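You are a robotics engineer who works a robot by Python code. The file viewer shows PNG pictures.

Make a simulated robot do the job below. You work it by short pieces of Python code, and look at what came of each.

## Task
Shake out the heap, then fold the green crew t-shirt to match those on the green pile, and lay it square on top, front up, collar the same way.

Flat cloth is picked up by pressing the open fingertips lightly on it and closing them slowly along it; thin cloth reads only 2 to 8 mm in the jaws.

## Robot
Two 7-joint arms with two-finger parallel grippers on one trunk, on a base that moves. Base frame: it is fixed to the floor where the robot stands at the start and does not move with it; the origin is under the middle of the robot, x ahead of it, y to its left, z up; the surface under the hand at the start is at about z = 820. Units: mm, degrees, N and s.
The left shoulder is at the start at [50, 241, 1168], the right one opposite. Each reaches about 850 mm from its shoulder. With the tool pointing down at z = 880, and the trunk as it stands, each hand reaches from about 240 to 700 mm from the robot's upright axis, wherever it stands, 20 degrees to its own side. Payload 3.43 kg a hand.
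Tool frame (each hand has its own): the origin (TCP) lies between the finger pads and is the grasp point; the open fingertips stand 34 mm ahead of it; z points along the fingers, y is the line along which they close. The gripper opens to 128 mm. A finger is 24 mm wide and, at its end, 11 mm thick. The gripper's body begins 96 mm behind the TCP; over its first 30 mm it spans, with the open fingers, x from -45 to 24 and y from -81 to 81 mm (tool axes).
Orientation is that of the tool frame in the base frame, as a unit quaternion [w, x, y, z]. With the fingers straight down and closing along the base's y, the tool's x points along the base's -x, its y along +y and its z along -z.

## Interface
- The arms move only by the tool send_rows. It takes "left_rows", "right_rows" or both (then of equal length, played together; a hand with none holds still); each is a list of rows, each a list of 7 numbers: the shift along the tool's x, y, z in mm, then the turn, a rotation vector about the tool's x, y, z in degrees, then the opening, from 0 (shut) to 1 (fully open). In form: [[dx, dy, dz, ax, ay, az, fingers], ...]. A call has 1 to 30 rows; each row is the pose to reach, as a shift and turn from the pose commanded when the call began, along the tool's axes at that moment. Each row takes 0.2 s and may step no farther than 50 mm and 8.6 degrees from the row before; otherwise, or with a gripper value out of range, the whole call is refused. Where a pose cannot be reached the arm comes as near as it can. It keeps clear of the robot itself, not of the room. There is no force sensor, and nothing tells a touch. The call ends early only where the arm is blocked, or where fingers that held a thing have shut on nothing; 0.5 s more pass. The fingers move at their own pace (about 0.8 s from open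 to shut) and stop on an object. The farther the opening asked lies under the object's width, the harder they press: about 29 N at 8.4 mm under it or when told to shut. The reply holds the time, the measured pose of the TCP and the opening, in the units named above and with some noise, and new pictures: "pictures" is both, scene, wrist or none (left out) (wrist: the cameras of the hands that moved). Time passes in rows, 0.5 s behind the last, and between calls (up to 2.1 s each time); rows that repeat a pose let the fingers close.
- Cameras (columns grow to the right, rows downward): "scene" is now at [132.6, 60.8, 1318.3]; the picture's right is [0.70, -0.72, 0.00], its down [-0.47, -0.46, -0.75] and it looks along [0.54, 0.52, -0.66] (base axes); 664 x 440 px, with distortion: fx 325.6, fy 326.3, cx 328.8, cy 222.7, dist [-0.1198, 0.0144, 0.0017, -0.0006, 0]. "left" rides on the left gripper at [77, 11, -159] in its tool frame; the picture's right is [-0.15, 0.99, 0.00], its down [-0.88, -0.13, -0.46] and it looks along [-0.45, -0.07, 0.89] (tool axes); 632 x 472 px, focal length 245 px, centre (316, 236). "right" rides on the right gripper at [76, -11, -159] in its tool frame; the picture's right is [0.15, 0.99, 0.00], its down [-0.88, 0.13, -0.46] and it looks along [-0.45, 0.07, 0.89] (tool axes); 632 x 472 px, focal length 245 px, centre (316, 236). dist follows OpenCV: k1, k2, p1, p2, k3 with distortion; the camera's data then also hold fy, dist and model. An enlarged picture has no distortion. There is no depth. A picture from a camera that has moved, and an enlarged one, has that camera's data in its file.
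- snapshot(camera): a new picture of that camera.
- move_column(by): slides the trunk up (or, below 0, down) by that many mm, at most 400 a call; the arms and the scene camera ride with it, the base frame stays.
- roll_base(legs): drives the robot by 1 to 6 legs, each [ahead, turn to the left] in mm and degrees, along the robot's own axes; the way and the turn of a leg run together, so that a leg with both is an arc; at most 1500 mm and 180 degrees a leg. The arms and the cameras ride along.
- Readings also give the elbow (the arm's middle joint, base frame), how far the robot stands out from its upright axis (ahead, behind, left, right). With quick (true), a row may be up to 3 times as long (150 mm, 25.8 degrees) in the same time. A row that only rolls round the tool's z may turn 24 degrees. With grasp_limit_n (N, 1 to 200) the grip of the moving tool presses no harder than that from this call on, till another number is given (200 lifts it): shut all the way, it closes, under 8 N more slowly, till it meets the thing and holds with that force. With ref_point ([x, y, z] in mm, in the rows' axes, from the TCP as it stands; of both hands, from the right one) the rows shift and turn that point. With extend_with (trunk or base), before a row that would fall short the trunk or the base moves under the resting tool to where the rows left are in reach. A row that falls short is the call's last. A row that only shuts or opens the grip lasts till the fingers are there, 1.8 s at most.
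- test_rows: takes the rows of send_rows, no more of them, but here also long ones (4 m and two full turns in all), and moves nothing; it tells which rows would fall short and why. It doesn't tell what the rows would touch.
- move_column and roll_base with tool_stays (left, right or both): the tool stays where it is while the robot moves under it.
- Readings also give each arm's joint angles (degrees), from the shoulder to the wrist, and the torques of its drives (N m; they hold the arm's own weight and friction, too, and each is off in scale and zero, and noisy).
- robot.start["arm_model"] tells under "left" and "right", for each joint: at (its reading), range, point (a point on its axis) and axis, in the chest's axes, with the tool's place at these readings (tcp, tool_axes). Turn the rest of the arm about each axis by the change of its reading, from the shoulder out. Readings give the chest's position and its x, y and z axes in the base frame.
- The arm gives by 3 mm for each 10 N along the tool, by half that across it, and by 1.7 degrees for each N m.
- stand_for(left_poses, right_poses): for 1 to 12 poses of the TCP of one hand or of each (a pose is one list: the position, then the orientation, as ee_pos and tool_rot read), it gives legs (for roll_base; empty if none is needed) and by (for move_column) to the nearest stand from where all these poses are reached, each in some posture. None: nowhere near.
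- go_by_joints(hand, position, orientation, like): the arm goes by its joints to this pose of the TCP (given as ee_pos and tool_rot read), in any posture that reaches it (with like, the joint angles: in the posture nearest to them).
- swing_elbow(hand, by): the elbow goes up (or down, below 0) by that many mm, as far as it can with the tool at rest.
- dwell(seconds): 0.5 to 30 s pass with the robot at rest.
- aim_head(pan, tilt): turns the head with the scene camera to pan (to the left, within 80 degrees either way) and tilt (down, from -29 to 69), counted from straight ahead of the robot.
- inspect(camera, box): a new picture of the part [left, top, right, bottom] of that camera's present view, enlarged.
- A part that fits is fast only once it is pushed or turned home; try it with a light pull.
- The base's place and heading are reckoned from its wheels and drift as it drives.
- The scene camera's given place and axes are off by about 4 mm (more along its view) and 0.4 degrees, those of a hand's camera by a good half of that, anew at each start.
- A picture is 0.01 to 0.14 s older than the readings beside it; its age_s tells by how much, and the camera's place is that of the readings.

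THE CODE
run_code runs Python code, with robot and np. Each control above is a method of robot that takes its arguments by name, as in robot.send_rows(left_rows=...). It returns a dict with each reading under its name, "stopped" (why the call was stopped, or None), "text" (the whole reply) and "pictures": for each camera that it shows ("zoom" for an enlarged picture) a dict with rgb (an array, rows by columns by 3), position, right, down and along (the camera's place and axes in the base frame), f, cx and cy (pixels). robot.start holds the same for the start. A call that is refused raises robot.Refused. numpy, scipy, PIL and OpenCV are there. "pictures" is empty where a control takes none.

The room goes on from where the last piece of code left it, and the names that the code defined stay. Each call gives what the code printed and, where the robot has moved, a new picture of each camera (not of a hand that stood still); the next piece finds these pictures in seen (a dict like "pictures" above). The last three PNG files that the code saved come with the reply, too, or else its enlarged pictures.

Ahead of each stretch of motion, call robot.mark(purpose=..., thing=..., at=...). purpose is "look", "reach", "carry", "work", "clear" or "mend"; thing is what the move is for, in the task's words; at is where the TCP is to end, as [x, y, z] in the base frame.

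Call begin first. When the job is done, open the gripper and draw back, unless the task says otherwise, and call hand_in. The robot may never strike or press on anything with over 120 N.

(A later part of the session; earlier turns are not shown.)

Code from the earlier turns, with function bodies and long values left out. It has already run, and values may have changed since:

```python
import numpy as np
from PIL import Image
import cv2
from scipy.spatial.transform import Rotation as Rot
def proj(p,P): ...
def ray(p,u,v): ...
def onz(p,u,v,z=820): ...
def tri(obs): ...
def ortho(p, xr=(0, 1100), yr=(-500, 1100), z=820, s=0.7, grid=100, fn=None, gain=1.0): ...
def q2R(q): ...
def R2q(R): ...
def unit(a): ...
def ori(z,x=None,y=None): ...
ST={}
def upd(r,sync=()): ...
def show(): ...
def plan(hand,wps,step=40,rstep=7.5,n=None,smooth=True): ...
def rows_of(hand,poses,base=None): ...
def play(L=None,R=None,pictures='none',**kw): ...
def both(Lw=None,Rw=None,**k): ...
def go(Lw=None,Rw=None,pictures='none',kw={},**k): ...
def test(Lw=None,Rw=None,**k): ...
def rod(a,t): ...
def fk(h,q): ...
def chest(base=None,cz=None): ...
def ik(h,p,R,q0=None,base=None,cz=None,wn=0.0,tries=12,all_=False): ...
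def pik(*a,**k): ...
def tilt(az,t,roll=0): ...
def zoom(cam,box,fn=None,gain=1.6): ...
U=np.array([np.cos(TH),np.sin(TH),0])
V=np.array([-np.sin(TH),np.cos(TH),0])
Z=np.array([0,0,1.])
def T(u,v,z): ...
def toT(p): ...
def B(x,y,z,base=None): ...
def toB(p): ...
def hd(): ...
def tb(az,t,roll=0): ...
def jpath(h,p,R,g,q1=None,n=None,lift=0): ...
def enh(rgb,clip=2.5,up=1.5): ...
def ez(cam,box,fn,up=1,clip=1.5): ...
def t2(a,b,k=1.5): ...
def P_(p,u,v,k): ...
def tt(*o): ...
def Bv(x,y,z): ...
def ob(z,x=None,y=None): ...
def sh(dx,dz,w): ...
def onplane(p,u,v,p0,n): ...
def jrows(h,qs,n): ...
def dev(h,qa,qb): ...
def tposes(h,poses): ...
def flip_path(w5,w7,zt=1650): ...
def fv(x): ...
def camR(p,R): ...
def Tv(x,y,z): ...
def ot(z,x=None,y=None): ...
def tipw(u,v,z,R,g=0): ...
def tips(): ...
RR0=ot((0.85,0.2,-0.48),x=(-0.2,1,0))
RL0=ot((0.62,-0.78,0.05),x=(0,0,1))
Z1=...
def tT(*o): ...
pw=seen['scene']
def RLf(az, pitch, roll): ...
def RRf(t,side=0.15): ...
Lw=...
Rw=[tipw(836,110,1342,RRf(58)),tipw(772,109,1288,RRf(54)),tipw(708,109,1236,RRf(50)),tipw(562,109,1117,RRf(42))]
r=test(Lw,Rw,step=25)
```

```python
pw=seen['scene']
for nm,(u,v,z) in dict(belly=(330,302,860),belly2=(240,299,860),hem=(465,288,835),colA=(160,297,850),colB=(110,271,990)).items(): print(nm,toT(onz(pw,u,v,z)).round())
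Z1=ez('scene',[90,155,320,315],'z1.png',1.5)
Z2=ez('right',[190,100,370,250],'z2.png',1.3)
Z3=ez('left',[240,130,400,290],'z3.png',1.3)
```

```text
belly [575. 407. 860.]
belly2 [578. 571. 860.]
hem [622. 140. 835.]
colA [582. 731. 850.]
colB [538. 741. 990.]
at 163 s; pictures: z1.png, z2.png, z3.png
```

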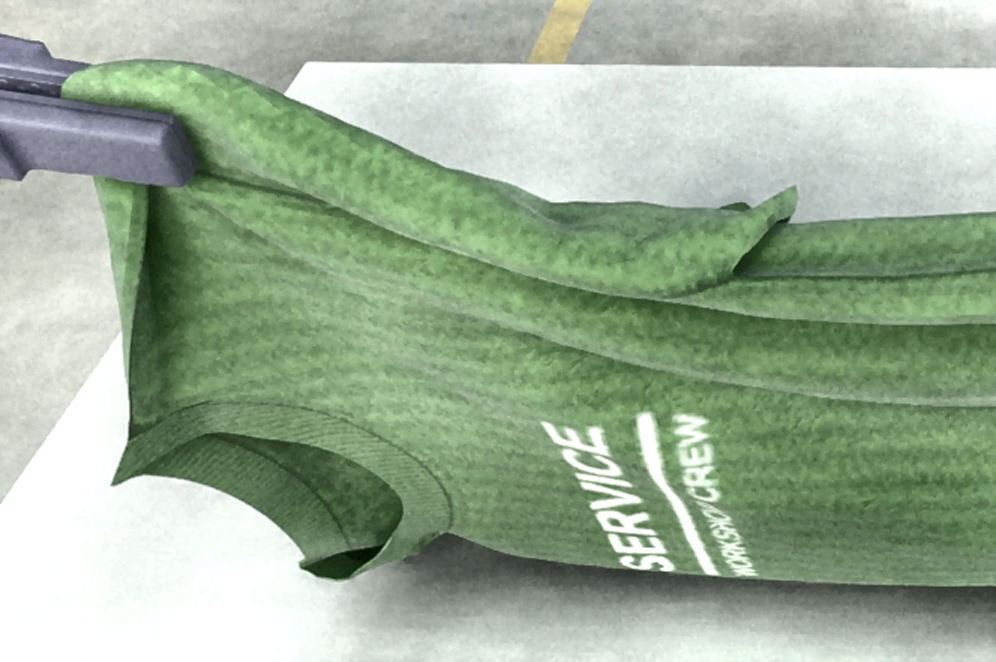

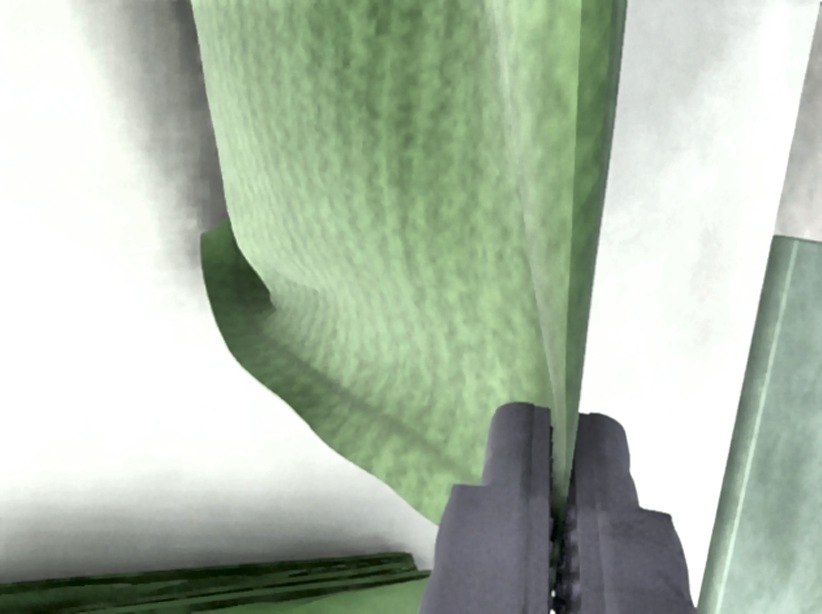

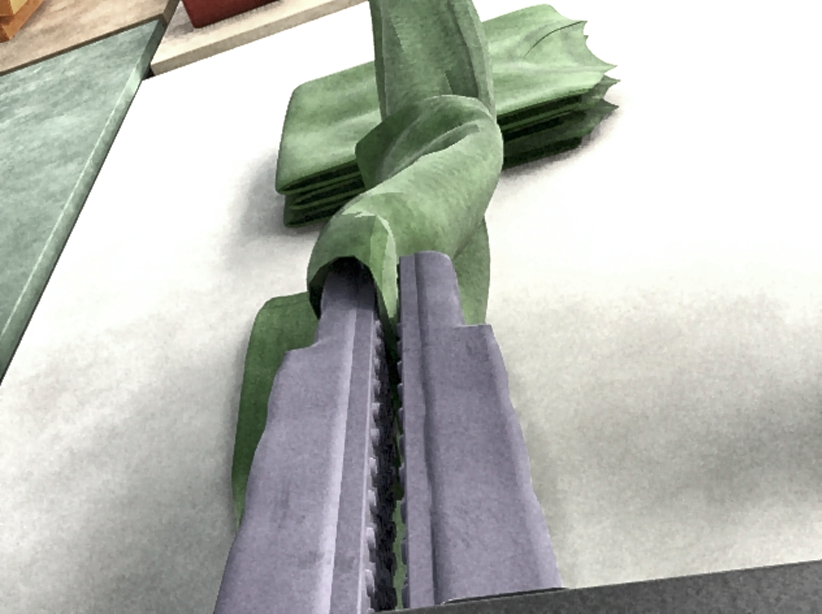

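```python
for (u,v) in((265,298),(250,330),(233,470),(240,520)): print(toT(onz(Z3,u/1.3,v/1.3,825)).round())
print('hem kink',[toT(onz(Z2,200/1.3,235/1.3,z)).round() for z in(822,850)],toT(onz(Z2,195/1.3,0,850)).round())
tT(P_(Z2,201,236,1.3),(pw,464,286))
Z4=ez('scene',[420,180,600,300],'z1.png',1.5)
Z5=ez('left',[200,180,340,300],'z2.png',1.3)
```

```text
[768.  86. 825.]
[779. 134. 825.]
[775. 320. 825.]
[764. 375. 825.]
hem kink [array([620., 128., 822.]), array([607., 130., 850.])] [602. 215. 850.]
[630. 131. 818.] [7.5 7.5]
at 163 s; pictures: z1.png, z2.png
```

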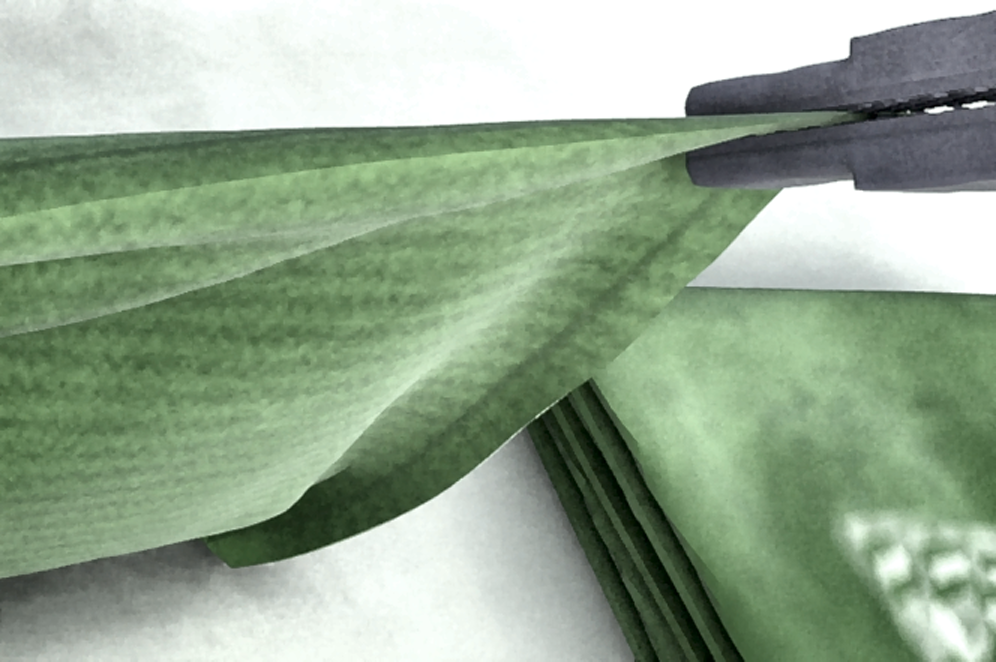

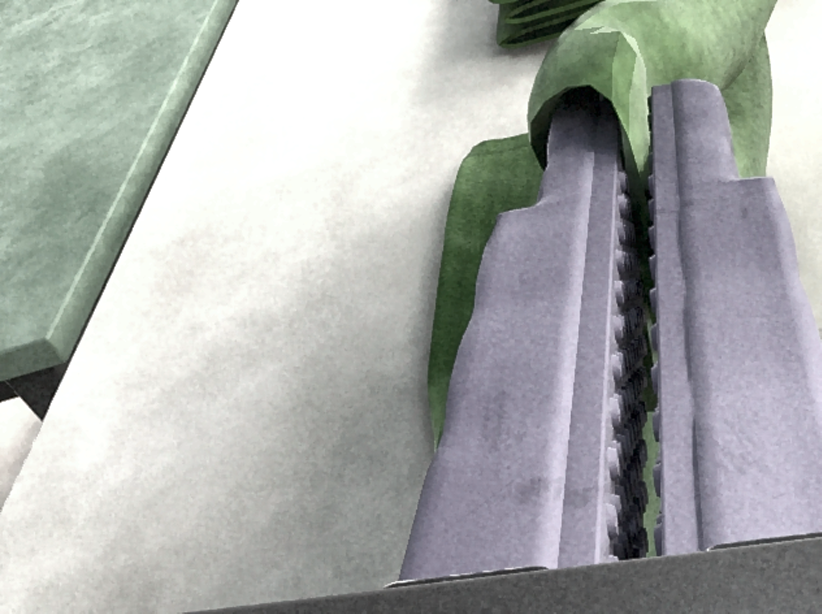

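```python
Lw=[tipw(470,664,1050,RLf(-92,16,-15)),tipw(385,664,962,RLf(-92,24,-10))]
Rw=[tipw(474,109,1032,RRf(24,0.3)),tipw(392,109,946,RRf(8,0.42))]
r=test(Lw,Rw,step=25)
if 'would fall short' not in r['text']:
    go(Lw,Rw,step=25);upd(robot.aim_head(pan=0,tilt=56));show();print(tips())
```

```text
every row is in reach
left [231.3 760.8 975.9] cmd [231.8 760.5 975.8] z [ 0.16 -0.9  -0.41] x [-0.1  -0.43  0.9 ] w 3.4 q [ -11.  103.  -32.  109.   -9.   64. -139.] el [-22.0, 967.0, 1282.0]
right [358.8 175.1 976.9] cmd [358.9 175.  977. ] z [ 0.04  0.41 -0.91] x [-0.25  0.89  0.39] w 2.7 q [ 115.  110. -119.  139.  -83.   75.  -62.] el [117.0, -113.0, 1179.0]
base [22.6, 415.4, 12.6] chest [23.9, 417.5, 1226.0] out [350.0, 280.0, 600.0, 600.0] trav [-397.0, 4.0] head [0.0, 55.9] t 166.9 stopped None
[array([384.6, 664.4, 962. ]), array([391.9, 109.3, 945.9])]
at 167 s; pictures: scene, right, left
```

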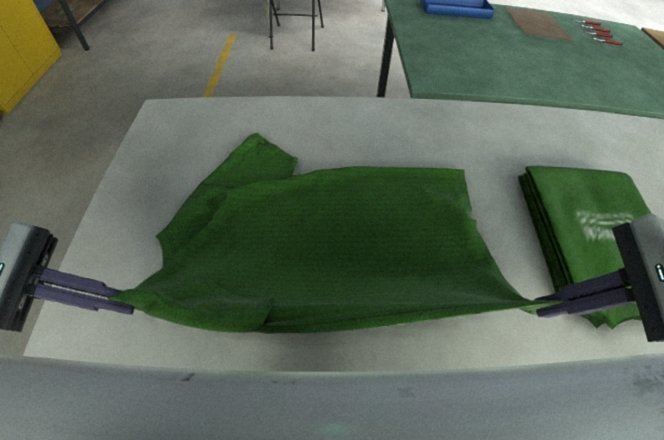

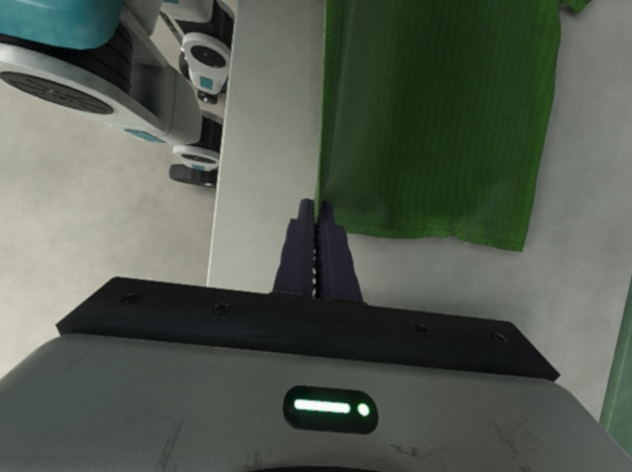

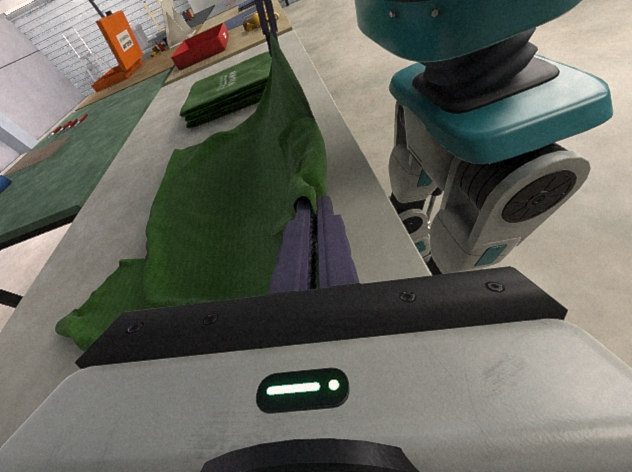

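```python
def orthoT(p,ur=(280,920),vr=(20,820),z=824,s=1.4,grid=50,fn=None,clip=1.5):
    W=int((vr[1]-vr[0])*s);H=int((ur[1]-ur[0])*s)
    Vv,Uu=np.meshgrid(vr[1]-np.arange(W)/s, ur[1]-np.arange(H)/s)
    Pw=Uu[...,None]*U+Vv[...,None]*V+z*Z
    ps=p if isinstance(p,list) else [p];im=np.zeros((H,W,3),np.uint8)
    for q in ps:
        uv=proj(q,Pw).astype(np.float32);h,w=q['rgb'].shape[:2]
        m=(uv[...,0]>0)&(uv[...,0]<w-1)&(uv[...,1]>0)&(uv[...,1]<h-1)
        im[m]=cv2.remap(q['rgb'],uv[...,0],uv[...,1],cv2.INTER_CUBIC)[m]
    raw=im.copy();im=enh(im,clip,1);ov=im.copy()
    for x in range(int(np.ceil(ur[0]/grid))*grid,int(ur[1])+1,grid):
        v=int((ur[1]-x)*s);cv2.line(ov,(0,v),(W,v),(0,0,255),1)
        for I in(im,ov):cv2.putText(I,str(x),(2,v-2),0,0.42,(255,0,0),1)
    for y in range(int(np.ceil(vr[0]/grid))*grid,int(vr[1])+1,grid):
        u=int((vr[1]-y)*s);cv2.line(ov,(u,0),(u,H),(0,0,255),1)
        for I in(im,ov):cv2.putText(I,str(y),(u+2,12),0,0.42,(255,0,0),1)
    im=cv2.addWeighted(im,0.78,ov,0.22,0)
    if fn: Image.fromarray(im).save(fn)
    return raw
Za=zoom('scene',[100,110,340,350]);Zb=zoom('scene',[320,110,560,350])
orthoT([seen['scene'],Za,Zb],fn='o1.png')
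Z2=ez('left',[40,130,340,360],'z2.png',1.5)
Z3=ez('scene',[145,120,345,253],'z3.png',1.5)
```

```text
at 167 s; pictures: o1.png, z2.png, z3.png
```

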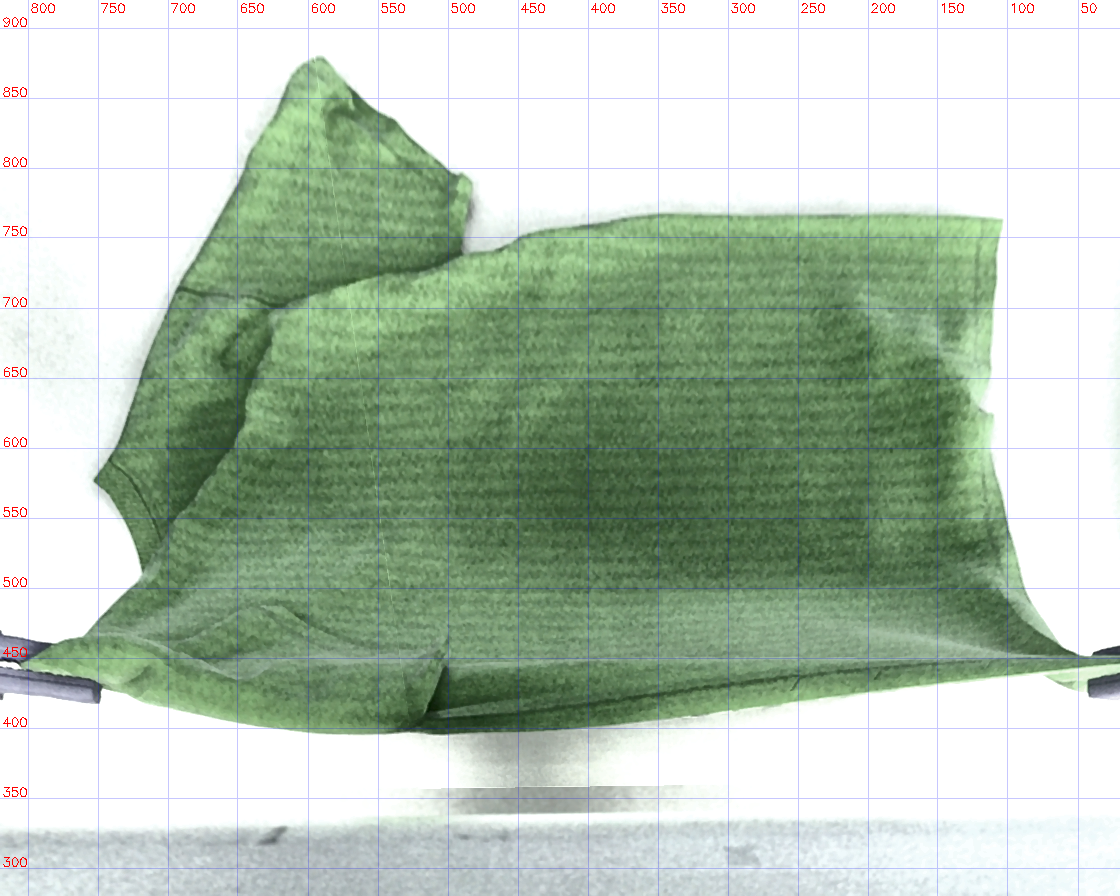

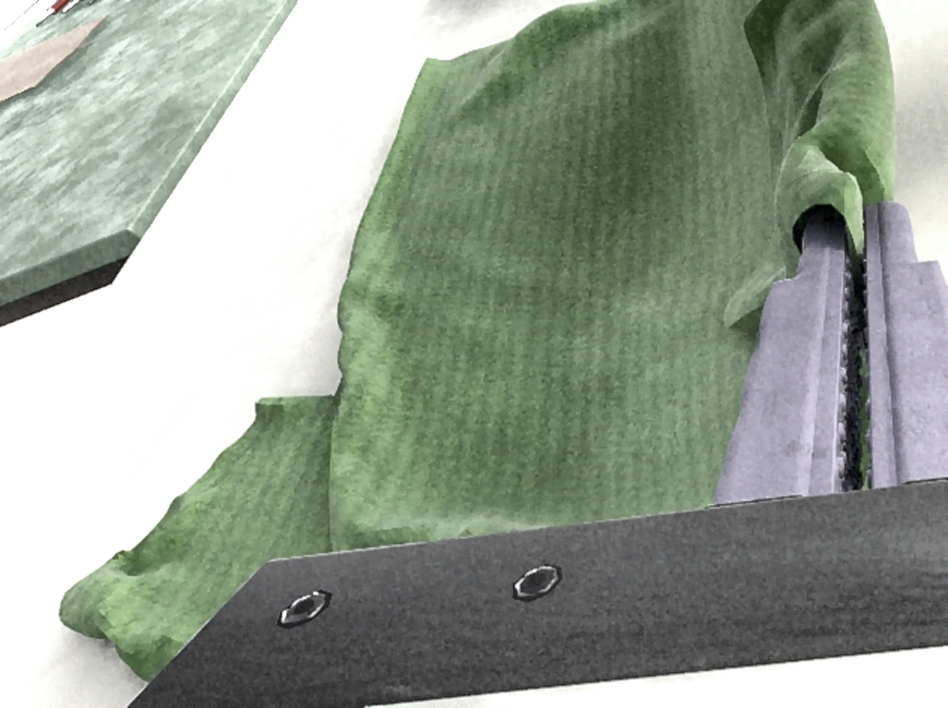

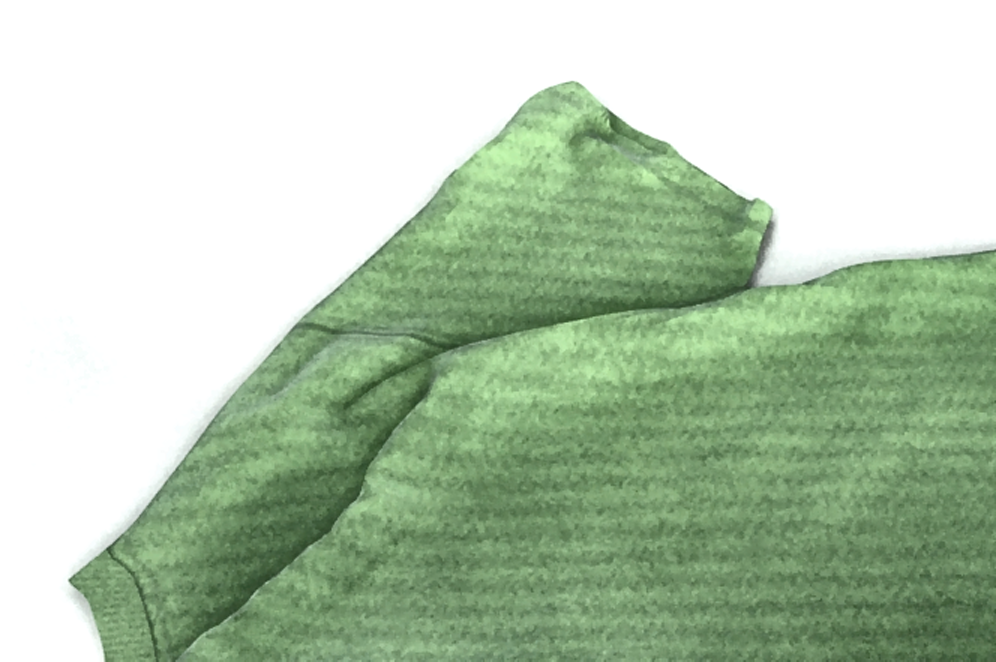

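```python
Lw=[tipw(345,664,930,RLf(-92,30,-15)),tipw(308,664,905,RLf(-92,33,-25))]
Rw=[tipw(352,108,920,RRf(8,0.6)),tipw(318,107,900,RRf(8,0.8))]
r=test(Lw,Rw,step=15)
if 'would fall short' not in r['text']:
    robot.mark(purpose='work',thing='t-shirt: draw it straight',at=Lw[-1][0].tolist())
    go(Lw,Rw,step=15);show();print(tips())
    Za=zoom('scene',[100,110,340,370]);Zb=zoom('scene',[320,110,560,370])
    orthoT([seen['scene'],Za,Zb],fn='o1.png')
```

```text
every row is in reach
left [156.8 742.5 923.6] cmd [157.  741.9 923.5] z [ 0.15 -0.82 -0.55] x [-0.33 -0.56  0.76] w 3.4 q [  -3.  109.  -54.  120.  -12.   49. -166.] el [-32.0, 959.0, 1309.0]
right [288.3 150.2 926.4] cmd [289.3 149.7 926.3] z [-0.02  0.63 -0.77] x [-0.25  0.75  0.62] w 2.7 q [ 111.  132. -127.  133.  -76.   75.  -93.] el [7.0, -82.0, 1147.0]
base [22.5, 415.4, 12.6] chest [23.8, 417.6, 1226.5] out [280.0, 280.0, 600.0, 550.0] trav [-397.0, 4.0] head [0.0, 55.9] t 168.8 stopped None
[array([307.9, 664.7, 905. ]), array([317.1, 107.7, 900.1])]
at 169 s; pictures: scene, right, left, o1.png
```

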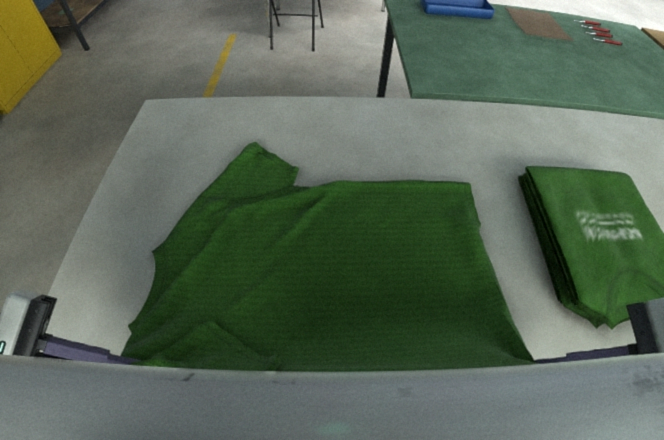

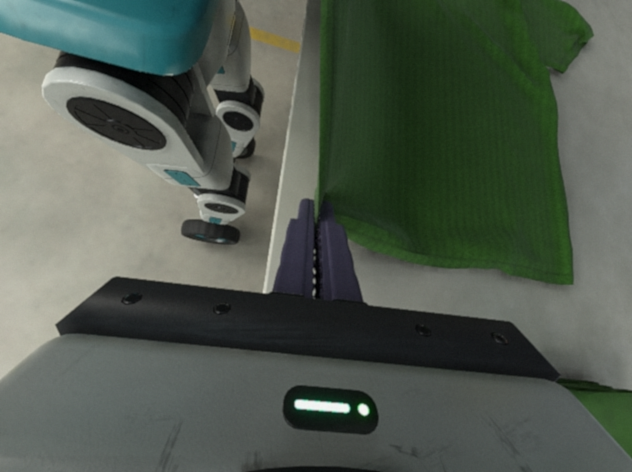

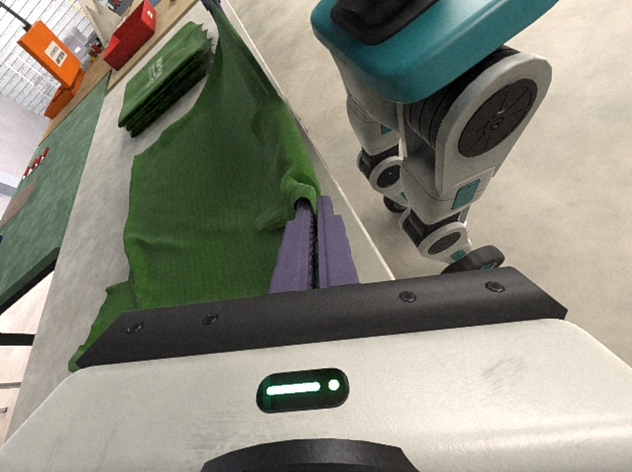

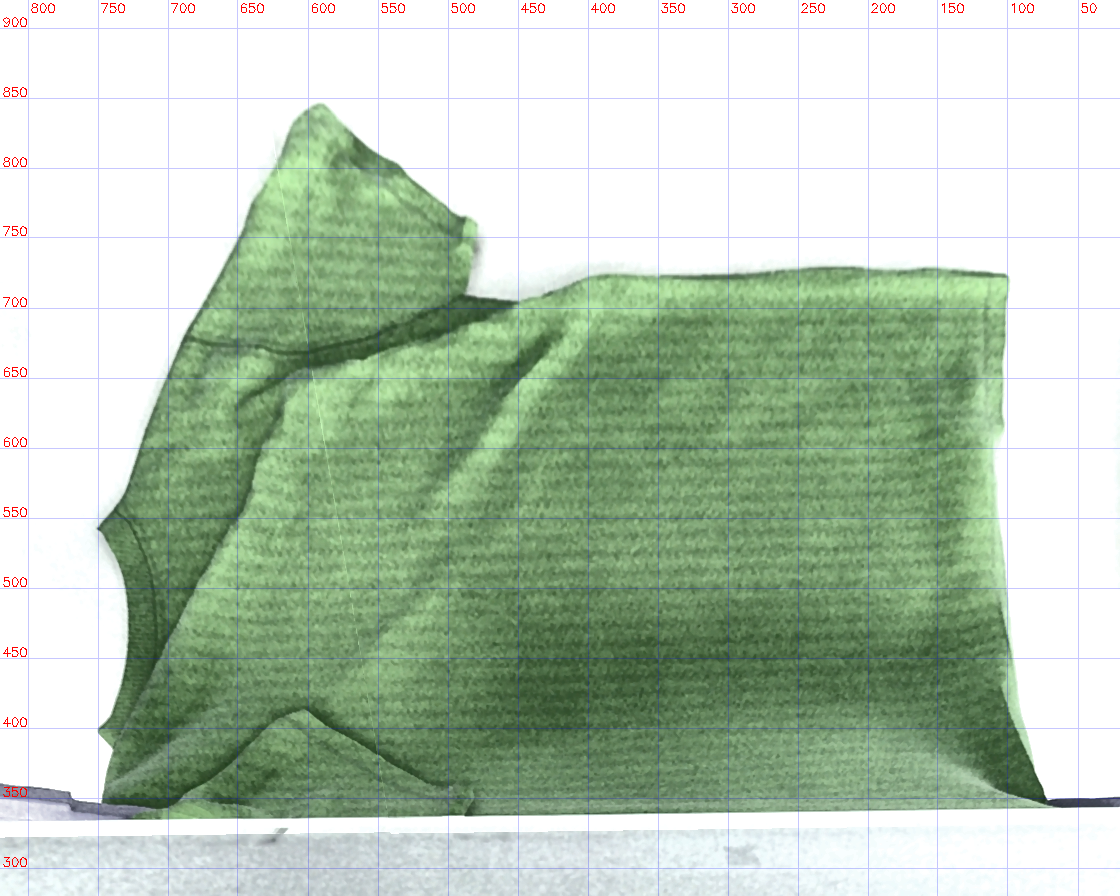

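```python
show();print(tips())
Z1=ez('scene',[115,130,395,372],'z1.png',1.6,1.0)
Z2=ez('left',[60,120,340,350],'z2.png',1.5,1.0)
Z3=ez('right',[310,0,600,300],'z3.png',1.5,1.0)
```

```text
left [156.8 742.5 923.6] cmd [157.  741.9 923.5] z [ 0.15 -0.82 -0.55] x [-0.33 -0.56  0.76] w 3.4 q [  -3.  109.  -54.  120.  -12.   49. -166.] el [-32.0, 959.0, 1309.0]
right [288.3 150.2 926.4] cmd [289.3 149.7 926.3] z [-0.02  0.63 -0.77] x [-0.25  0.75  0.62] w 2.7 q [ 111.  132. -127.  133.  -76.   75.  -93.] el [7.0, -82.0, 1147.0]
base [22.5, 415.4, 12.6] chest [23.8, 417.6, 1226.5] out [280.0, 280.0, 600.0, 550.0] trav [-397.0, 4.0] head [0.0, 55.9] t 168.8 stopped None
[array([307.9, 664.7, 905. ]), array([317.1, 107.7, 900.1])]
at 170 s; pictures: z1.png, z2.png, z3.png
```

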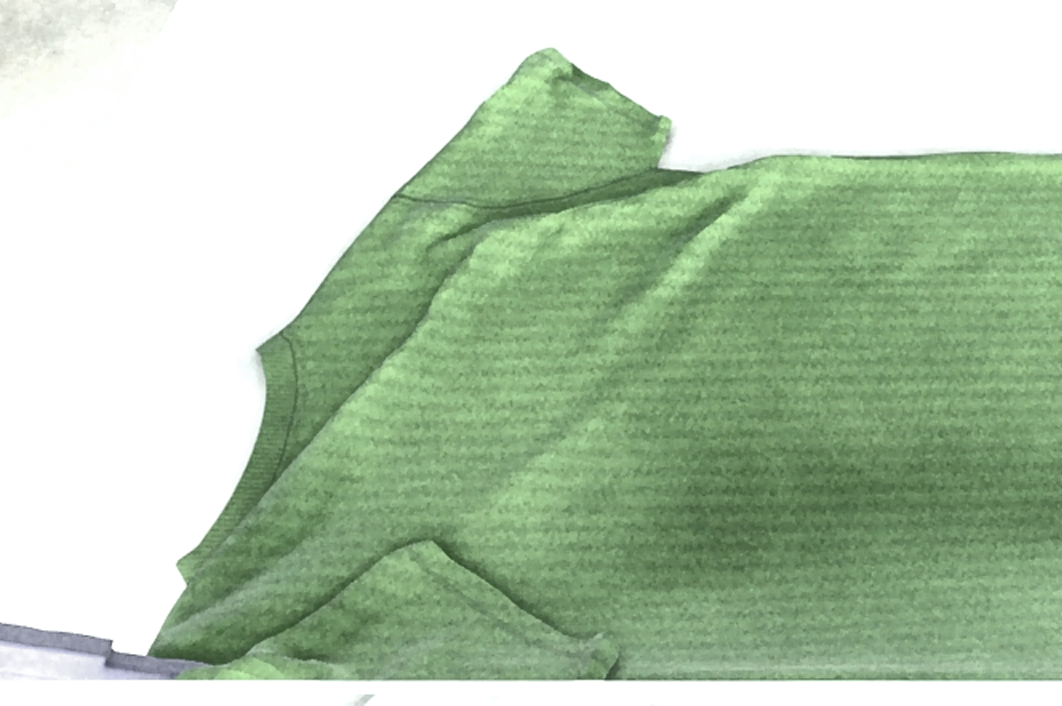

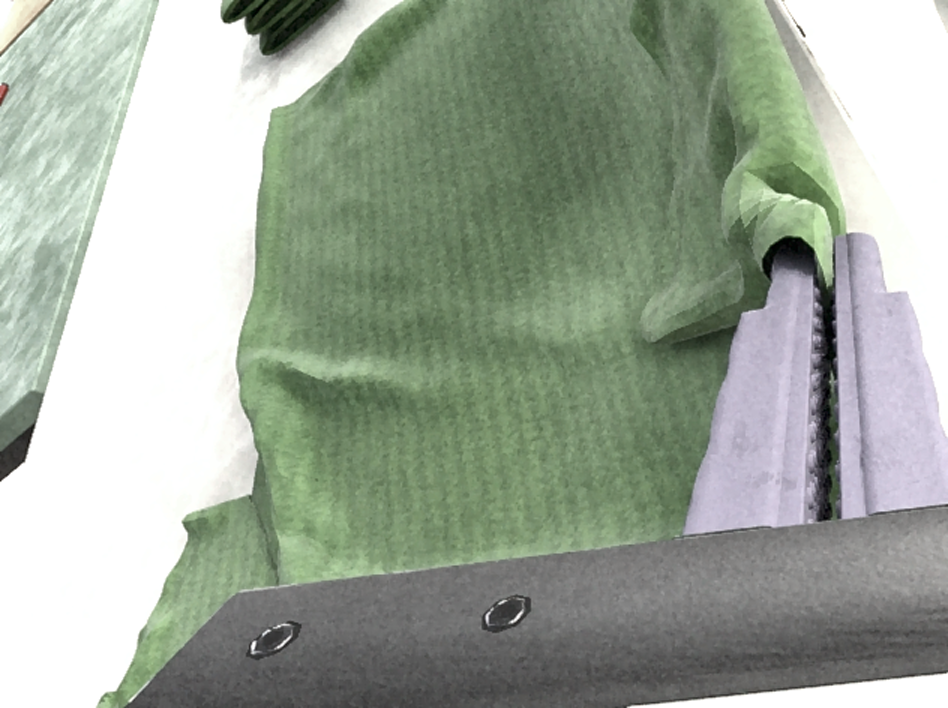

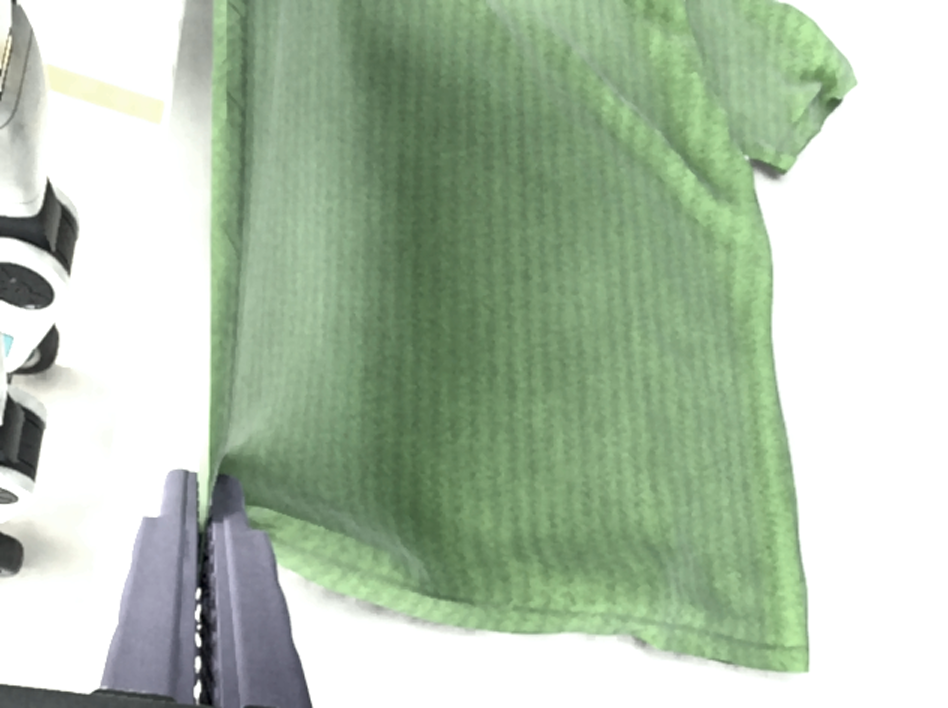

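```python
Lw=[tipw(345,664,908,RLf(-92,33,8)),tipw(385,664,890,RLf(-91,34,45)),tipw(408,664,860,RLf(-90,36,70))]
Rw=[tipw(352,108,903,RRf(-3,0.6)),tipw(388,109,884,RRf(-15,0.42)),tipw(407,110,850,RRf(-26,0.3))]
r=test(Lw,Rw,step=12,rstep=6)
if 'would fall short' not in r['text']:
    robot.mark(purpose='work',thing='t-shirt: fold the near side and sleeve in',at=Lw[-1][0].tolist())
    go(Lw,Rw,step=12,rstep=6);show();print(tips())
    Za=zoom('scene',[100,110,340,372]);Zb=zoom('scene',[320,110,560,372])
    orthoT([seen['scene'],Za,Zb],fn='o1.png',z=828)
```

```text
every row is in reach
left [253.5 762.1 880.9] cmd [254.  761.7 880. ] z [ 0.17 -0.79 -0.59] x [0.96 0.   0.28] w 3.4 q [-54. 110.   0. 105.  -4.  46. -68.] el [50.0, 968.9, 1272.0]
right [390.5 186.4 879.7] cmd [390.9 186.3 879.3] z [-0.46  0.2  -0.86] x [-0.07  0.96  0.26] w 2.7 q [  95.   68. -123.  105.  -66.   74.  -59.] el [318.0, -51.0, 1226.0]
base [22.5, 415.4, 12.6] chest [23.7, 417.4, 1225.9] out [460.0, 280.0, 600.0, 590.0] trav [-397.0, 4.0] head [0.0, 55.9] t 174.0 stopped None
[array([407.7, 664.6, 860.8]), array([406.8, 110.2, 850.3])]
at 174 s; pictures: scene, right, left, o1.png
```

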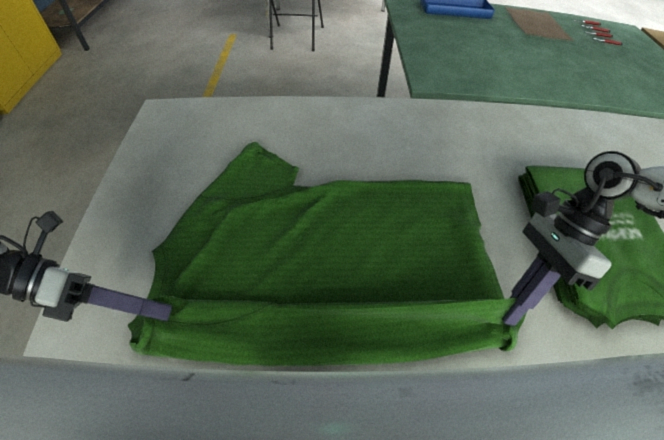

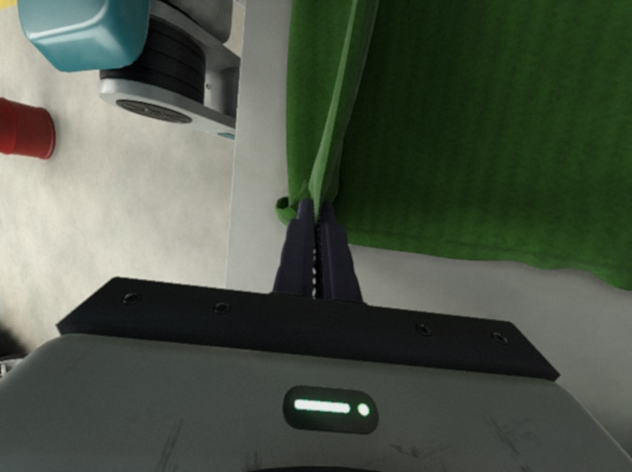

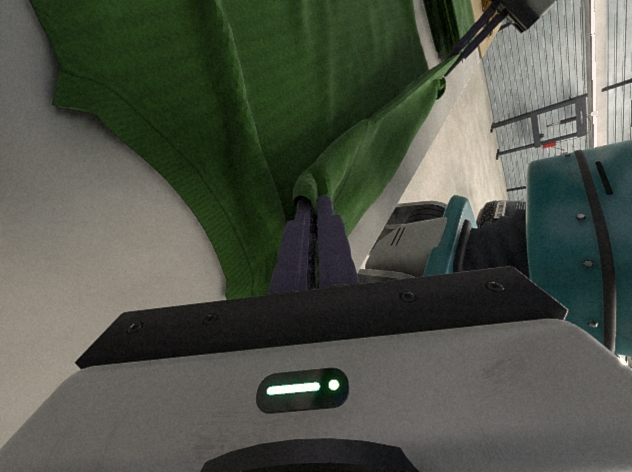

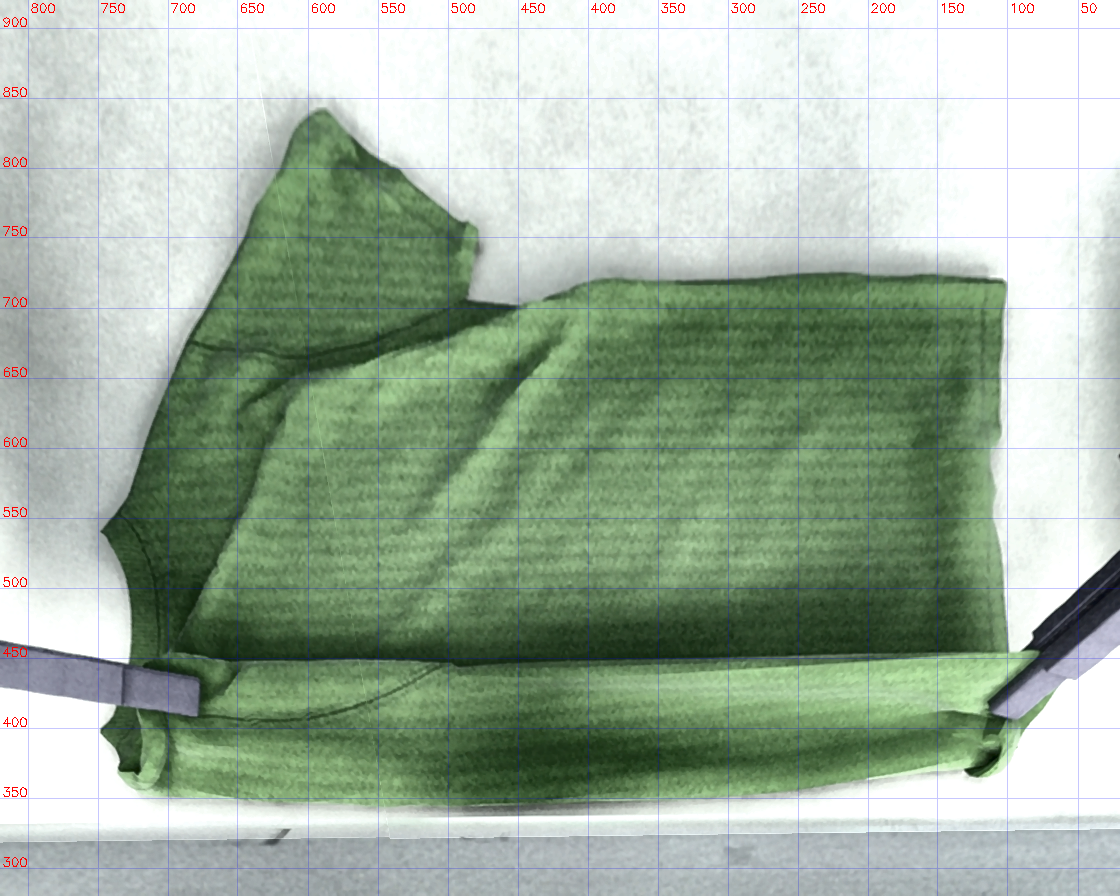

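```python
show();print(tips())
Z1=ez('left',[230,120,430,290],'z1.png',1.4,1.0)
Z2=ez('scene',[120,270,320,372],'z2.png',1.4,1.0)
LwU=[tipw(440,664,930,RLf(-90,28,50)),tipw(535,664,995,RLf(-90,22,45))]
RwU=[tipw(440,110,918,RRf(-18,0.3)),tipw(520,110,975,RRf(-12,0.3))]
LwD=[tipw(470,664,925,RLf(-90,30,55)),tipw(402,664,858,RLf(-90,36,70))]
RwD=[tipw(462,110,912,RRf(-18,0.3)),tipw(402,110,848,RRf(-26,0.3))]
r=test(LwU+LwD,RwU+RwD,step=25)
```

```text
left [253.5 762.1 880.9] cmd [254.  761.7 880. ] z [ 0.17 -0.79 -0.59] x [0.96 0.   0.28] w 3.4 q [-54. 110.   0. 105.  -4.  46. -68.] el [50.0, 968.9, 1272.0]
right [390.5 186.4 879.7] cmd [390.9 186.3 879.3] z [-0.46  0.2  -0.86] x [-0.07  0.96  0.26] w 2.7 q [  95.   68. -123.  105.  -66.   74.  -59.] el [318.0, -51.0, 1226.0]
base [22.5, 415.4, 12.6] chest [23.7, 417.4, 1225.9] out [460.0, 280.0, 600.0, 590.0] trav [-397.0, 4.0] head [0.0, 55.9] t 174.0 stopped None
[array([407.7, 664.6, 860.8]), array([406.8, 110.2, 850.3])]
every row is in reach
at 174 s; pictures: scene, z1.png, z2.png
```

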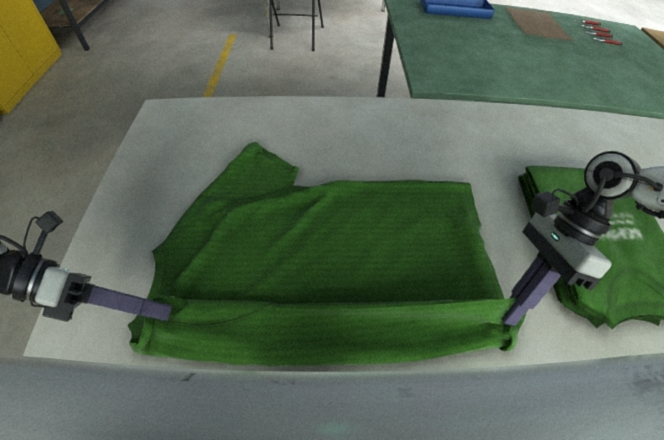

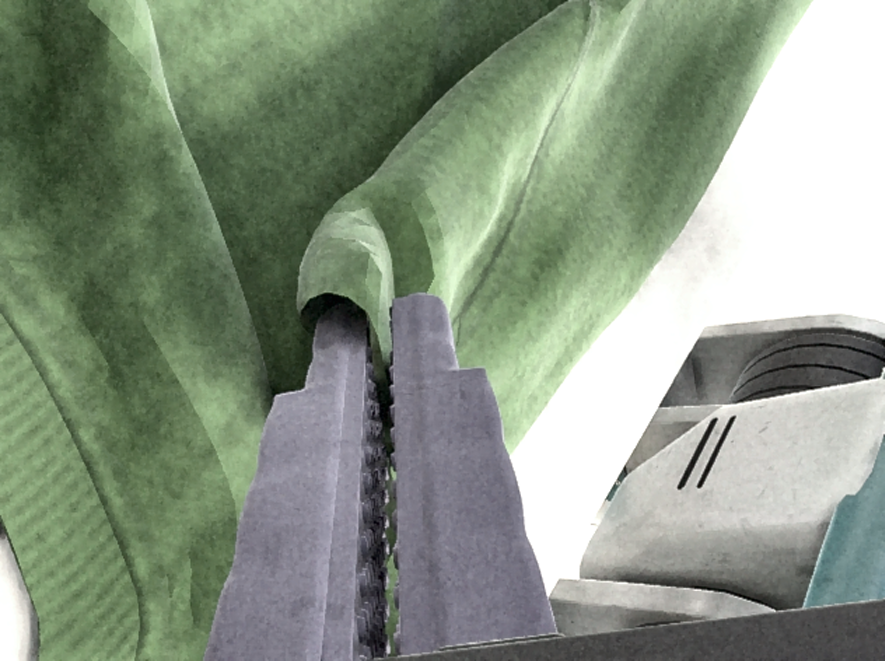

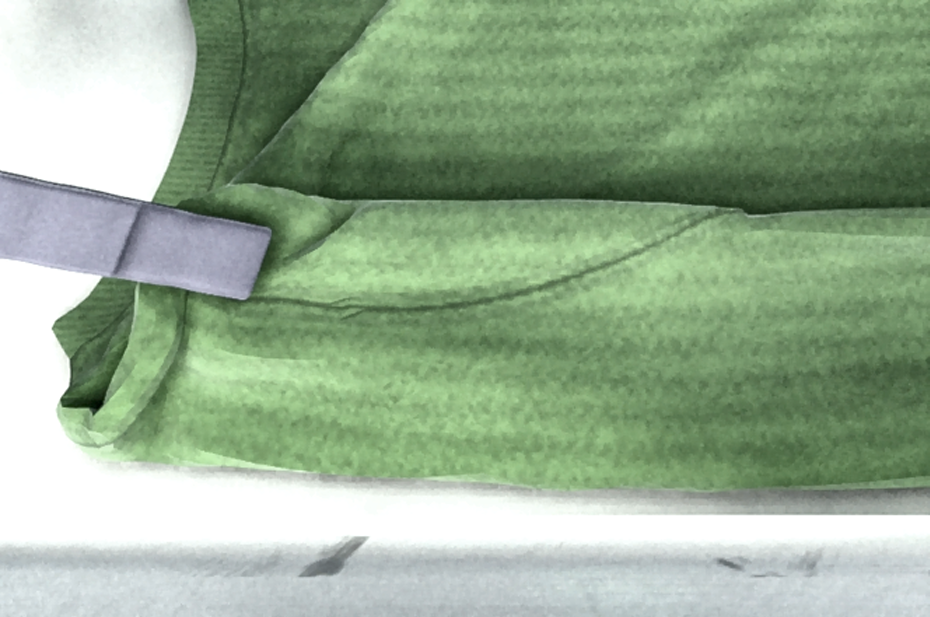

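```python
robot.mark(purpose='work',thing='t-shirt: free the near sleeve and lay it flat',at=LwU[-1][0].tolist())
go(LwU,RwU,step=22);show();print(tips())
Z1=ez('left',[150,60,450,290],'z1.png',1.4,1.0)
Z2=ez('scene',[100,130,400,372],'z2.png',1.4,1.0)
```

```text
left [ 376.9  793.4 1007. ] cmd [ 377.3  792.2 1007.7] z [ 0.2  -0.9  -0.38] x [ 0.75 -0.11  0.66] w 3.4 q [-62. 118.  23.  84.   7.  72. -81.] el [96.0, 960.0, 1280.0]
right [ 493.7  208.8 1007. ] cmd [ 494.1  208.4 1006.9] z [-0.26  0.24 -0.94] x [-0.15  0.95  0.28] w 2.7 q [ 108.   65. -113.   98.  -63.   84.  -59.] el [326.1, -41.0, 1265.0]
base [22.6, 415.4, 12.6] chest [23.9, 417.5, 1225.9] out [510.0, 280.0, 580.0, 580.0] trav [-397.0, 4.0] head [0.0, 55.9] t 177.5 stopped None
[array([535. , 665.3, 994.1]), array([519.7, 110.5, 975.2])]
at 178 s; pictures: scene, right, left, z1.png, z2.png
```

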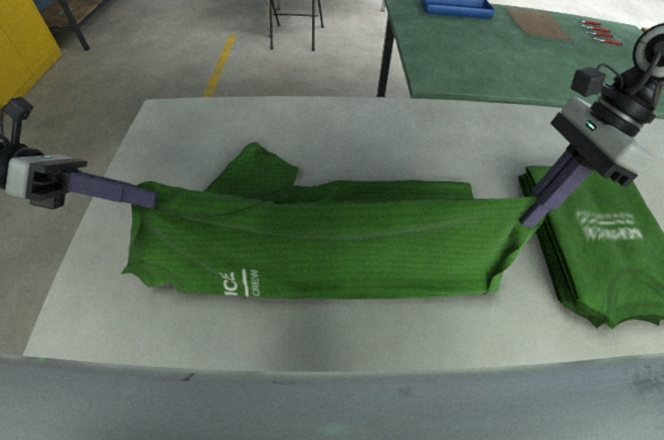

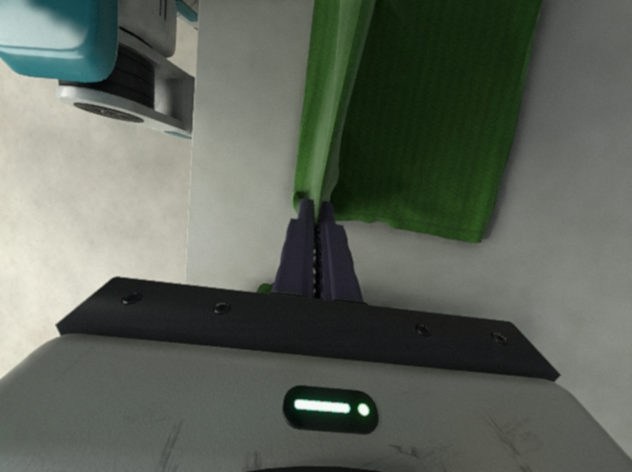

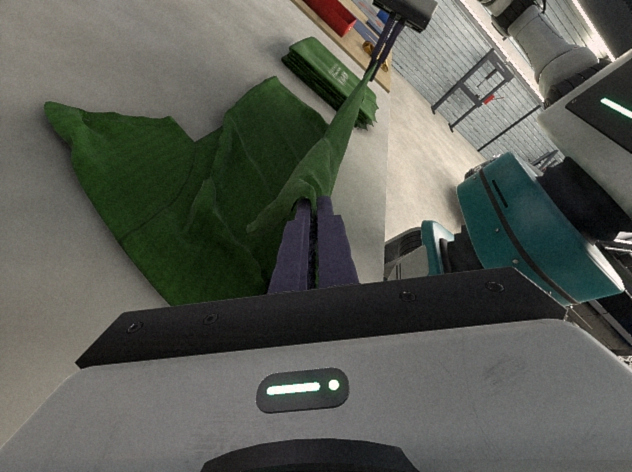

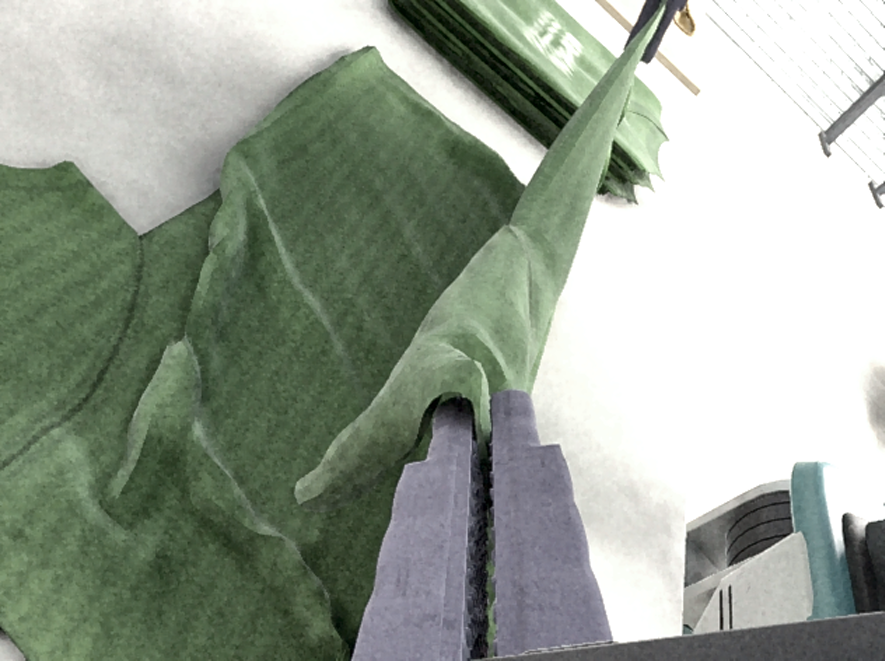

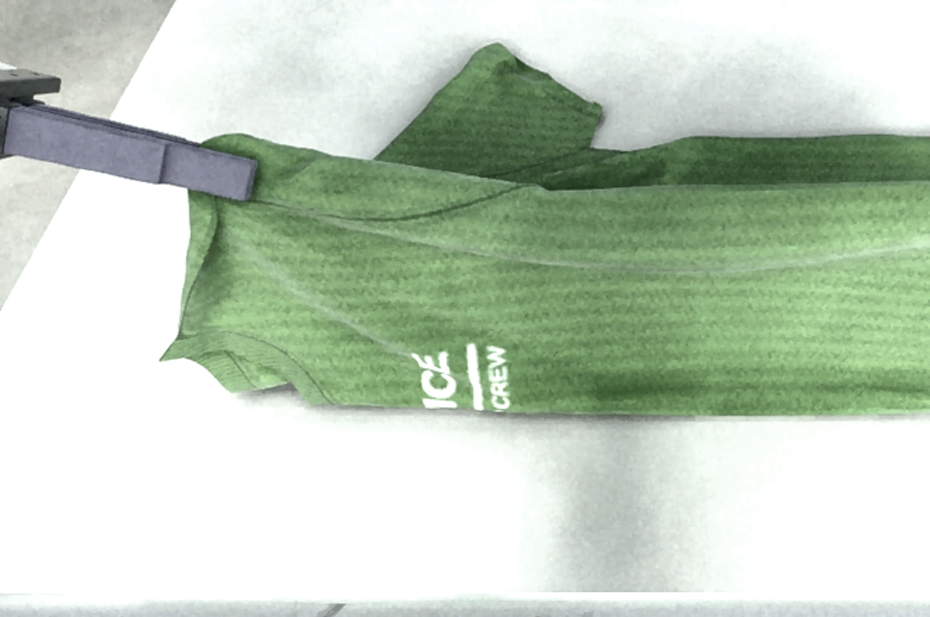

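```python
LwD=[tipw(528,664,972,RLf(-90,24,48)),tipw(468,664,922,RLf(-90,30,58)),tipw(398,664,856,RLf(-90,36,72))]
RwD=[tipw(514,110,955,RRf(-13,0.3)),tipw(462,110,908,RRf(-18,0.3)),tipw(403,110,844,RRf(-28,0.25))]
robot.mark(purpose='work',thing='t-shirt: fold the near side and sleeve in',at=LwD[-1][0].tolist())
r=test(LwD,RwD,step=18)
if 'would fall short' not in r['text']:
    go(LwD,RwD,step=18);show();print(tips())
    Za=zoom('scene',[100,110,340,372]);Zb=zoom('scene',[320,110,560,372])
    orthoT([seen['scene'],Za,Zb],fn='o1.png',z=828)
```

```text
every row is in reach
left [243.1 760.8 875.8] cmd [244.2 759.6 876. ] z [ 0.17 -0.79 -0.59] x [0.97 0.03 0.25] w 3.4 q [-54. 110.  -2. 106.  -2.  46. -69.] el [49.0, 969.0, 1272.0]
right [387.4 187.3 872.7] cmd [387.9 187.2 873.1] z [-0.49  0.14 -0.86] x [-0.09  0.97  0.21] w 2.7 q [  94.   65. -123.  104.  -66.   75.  -57.] el [330.0, -41.0, 1224.0]
base [22.6, 415.4, 12.6] chest [24.1, 417.6, 1226.2] out [460.0, 280.0, 600.0, 580.0] trav [-397.0, 4.0] head [0.0, 55.9] t 181.9 stopped None
[array([397.3, 665.4, 855.9]), array([402.6, 110.1, 843.5])]
at 182 s; pictures: scene, right, left, o1.png
```

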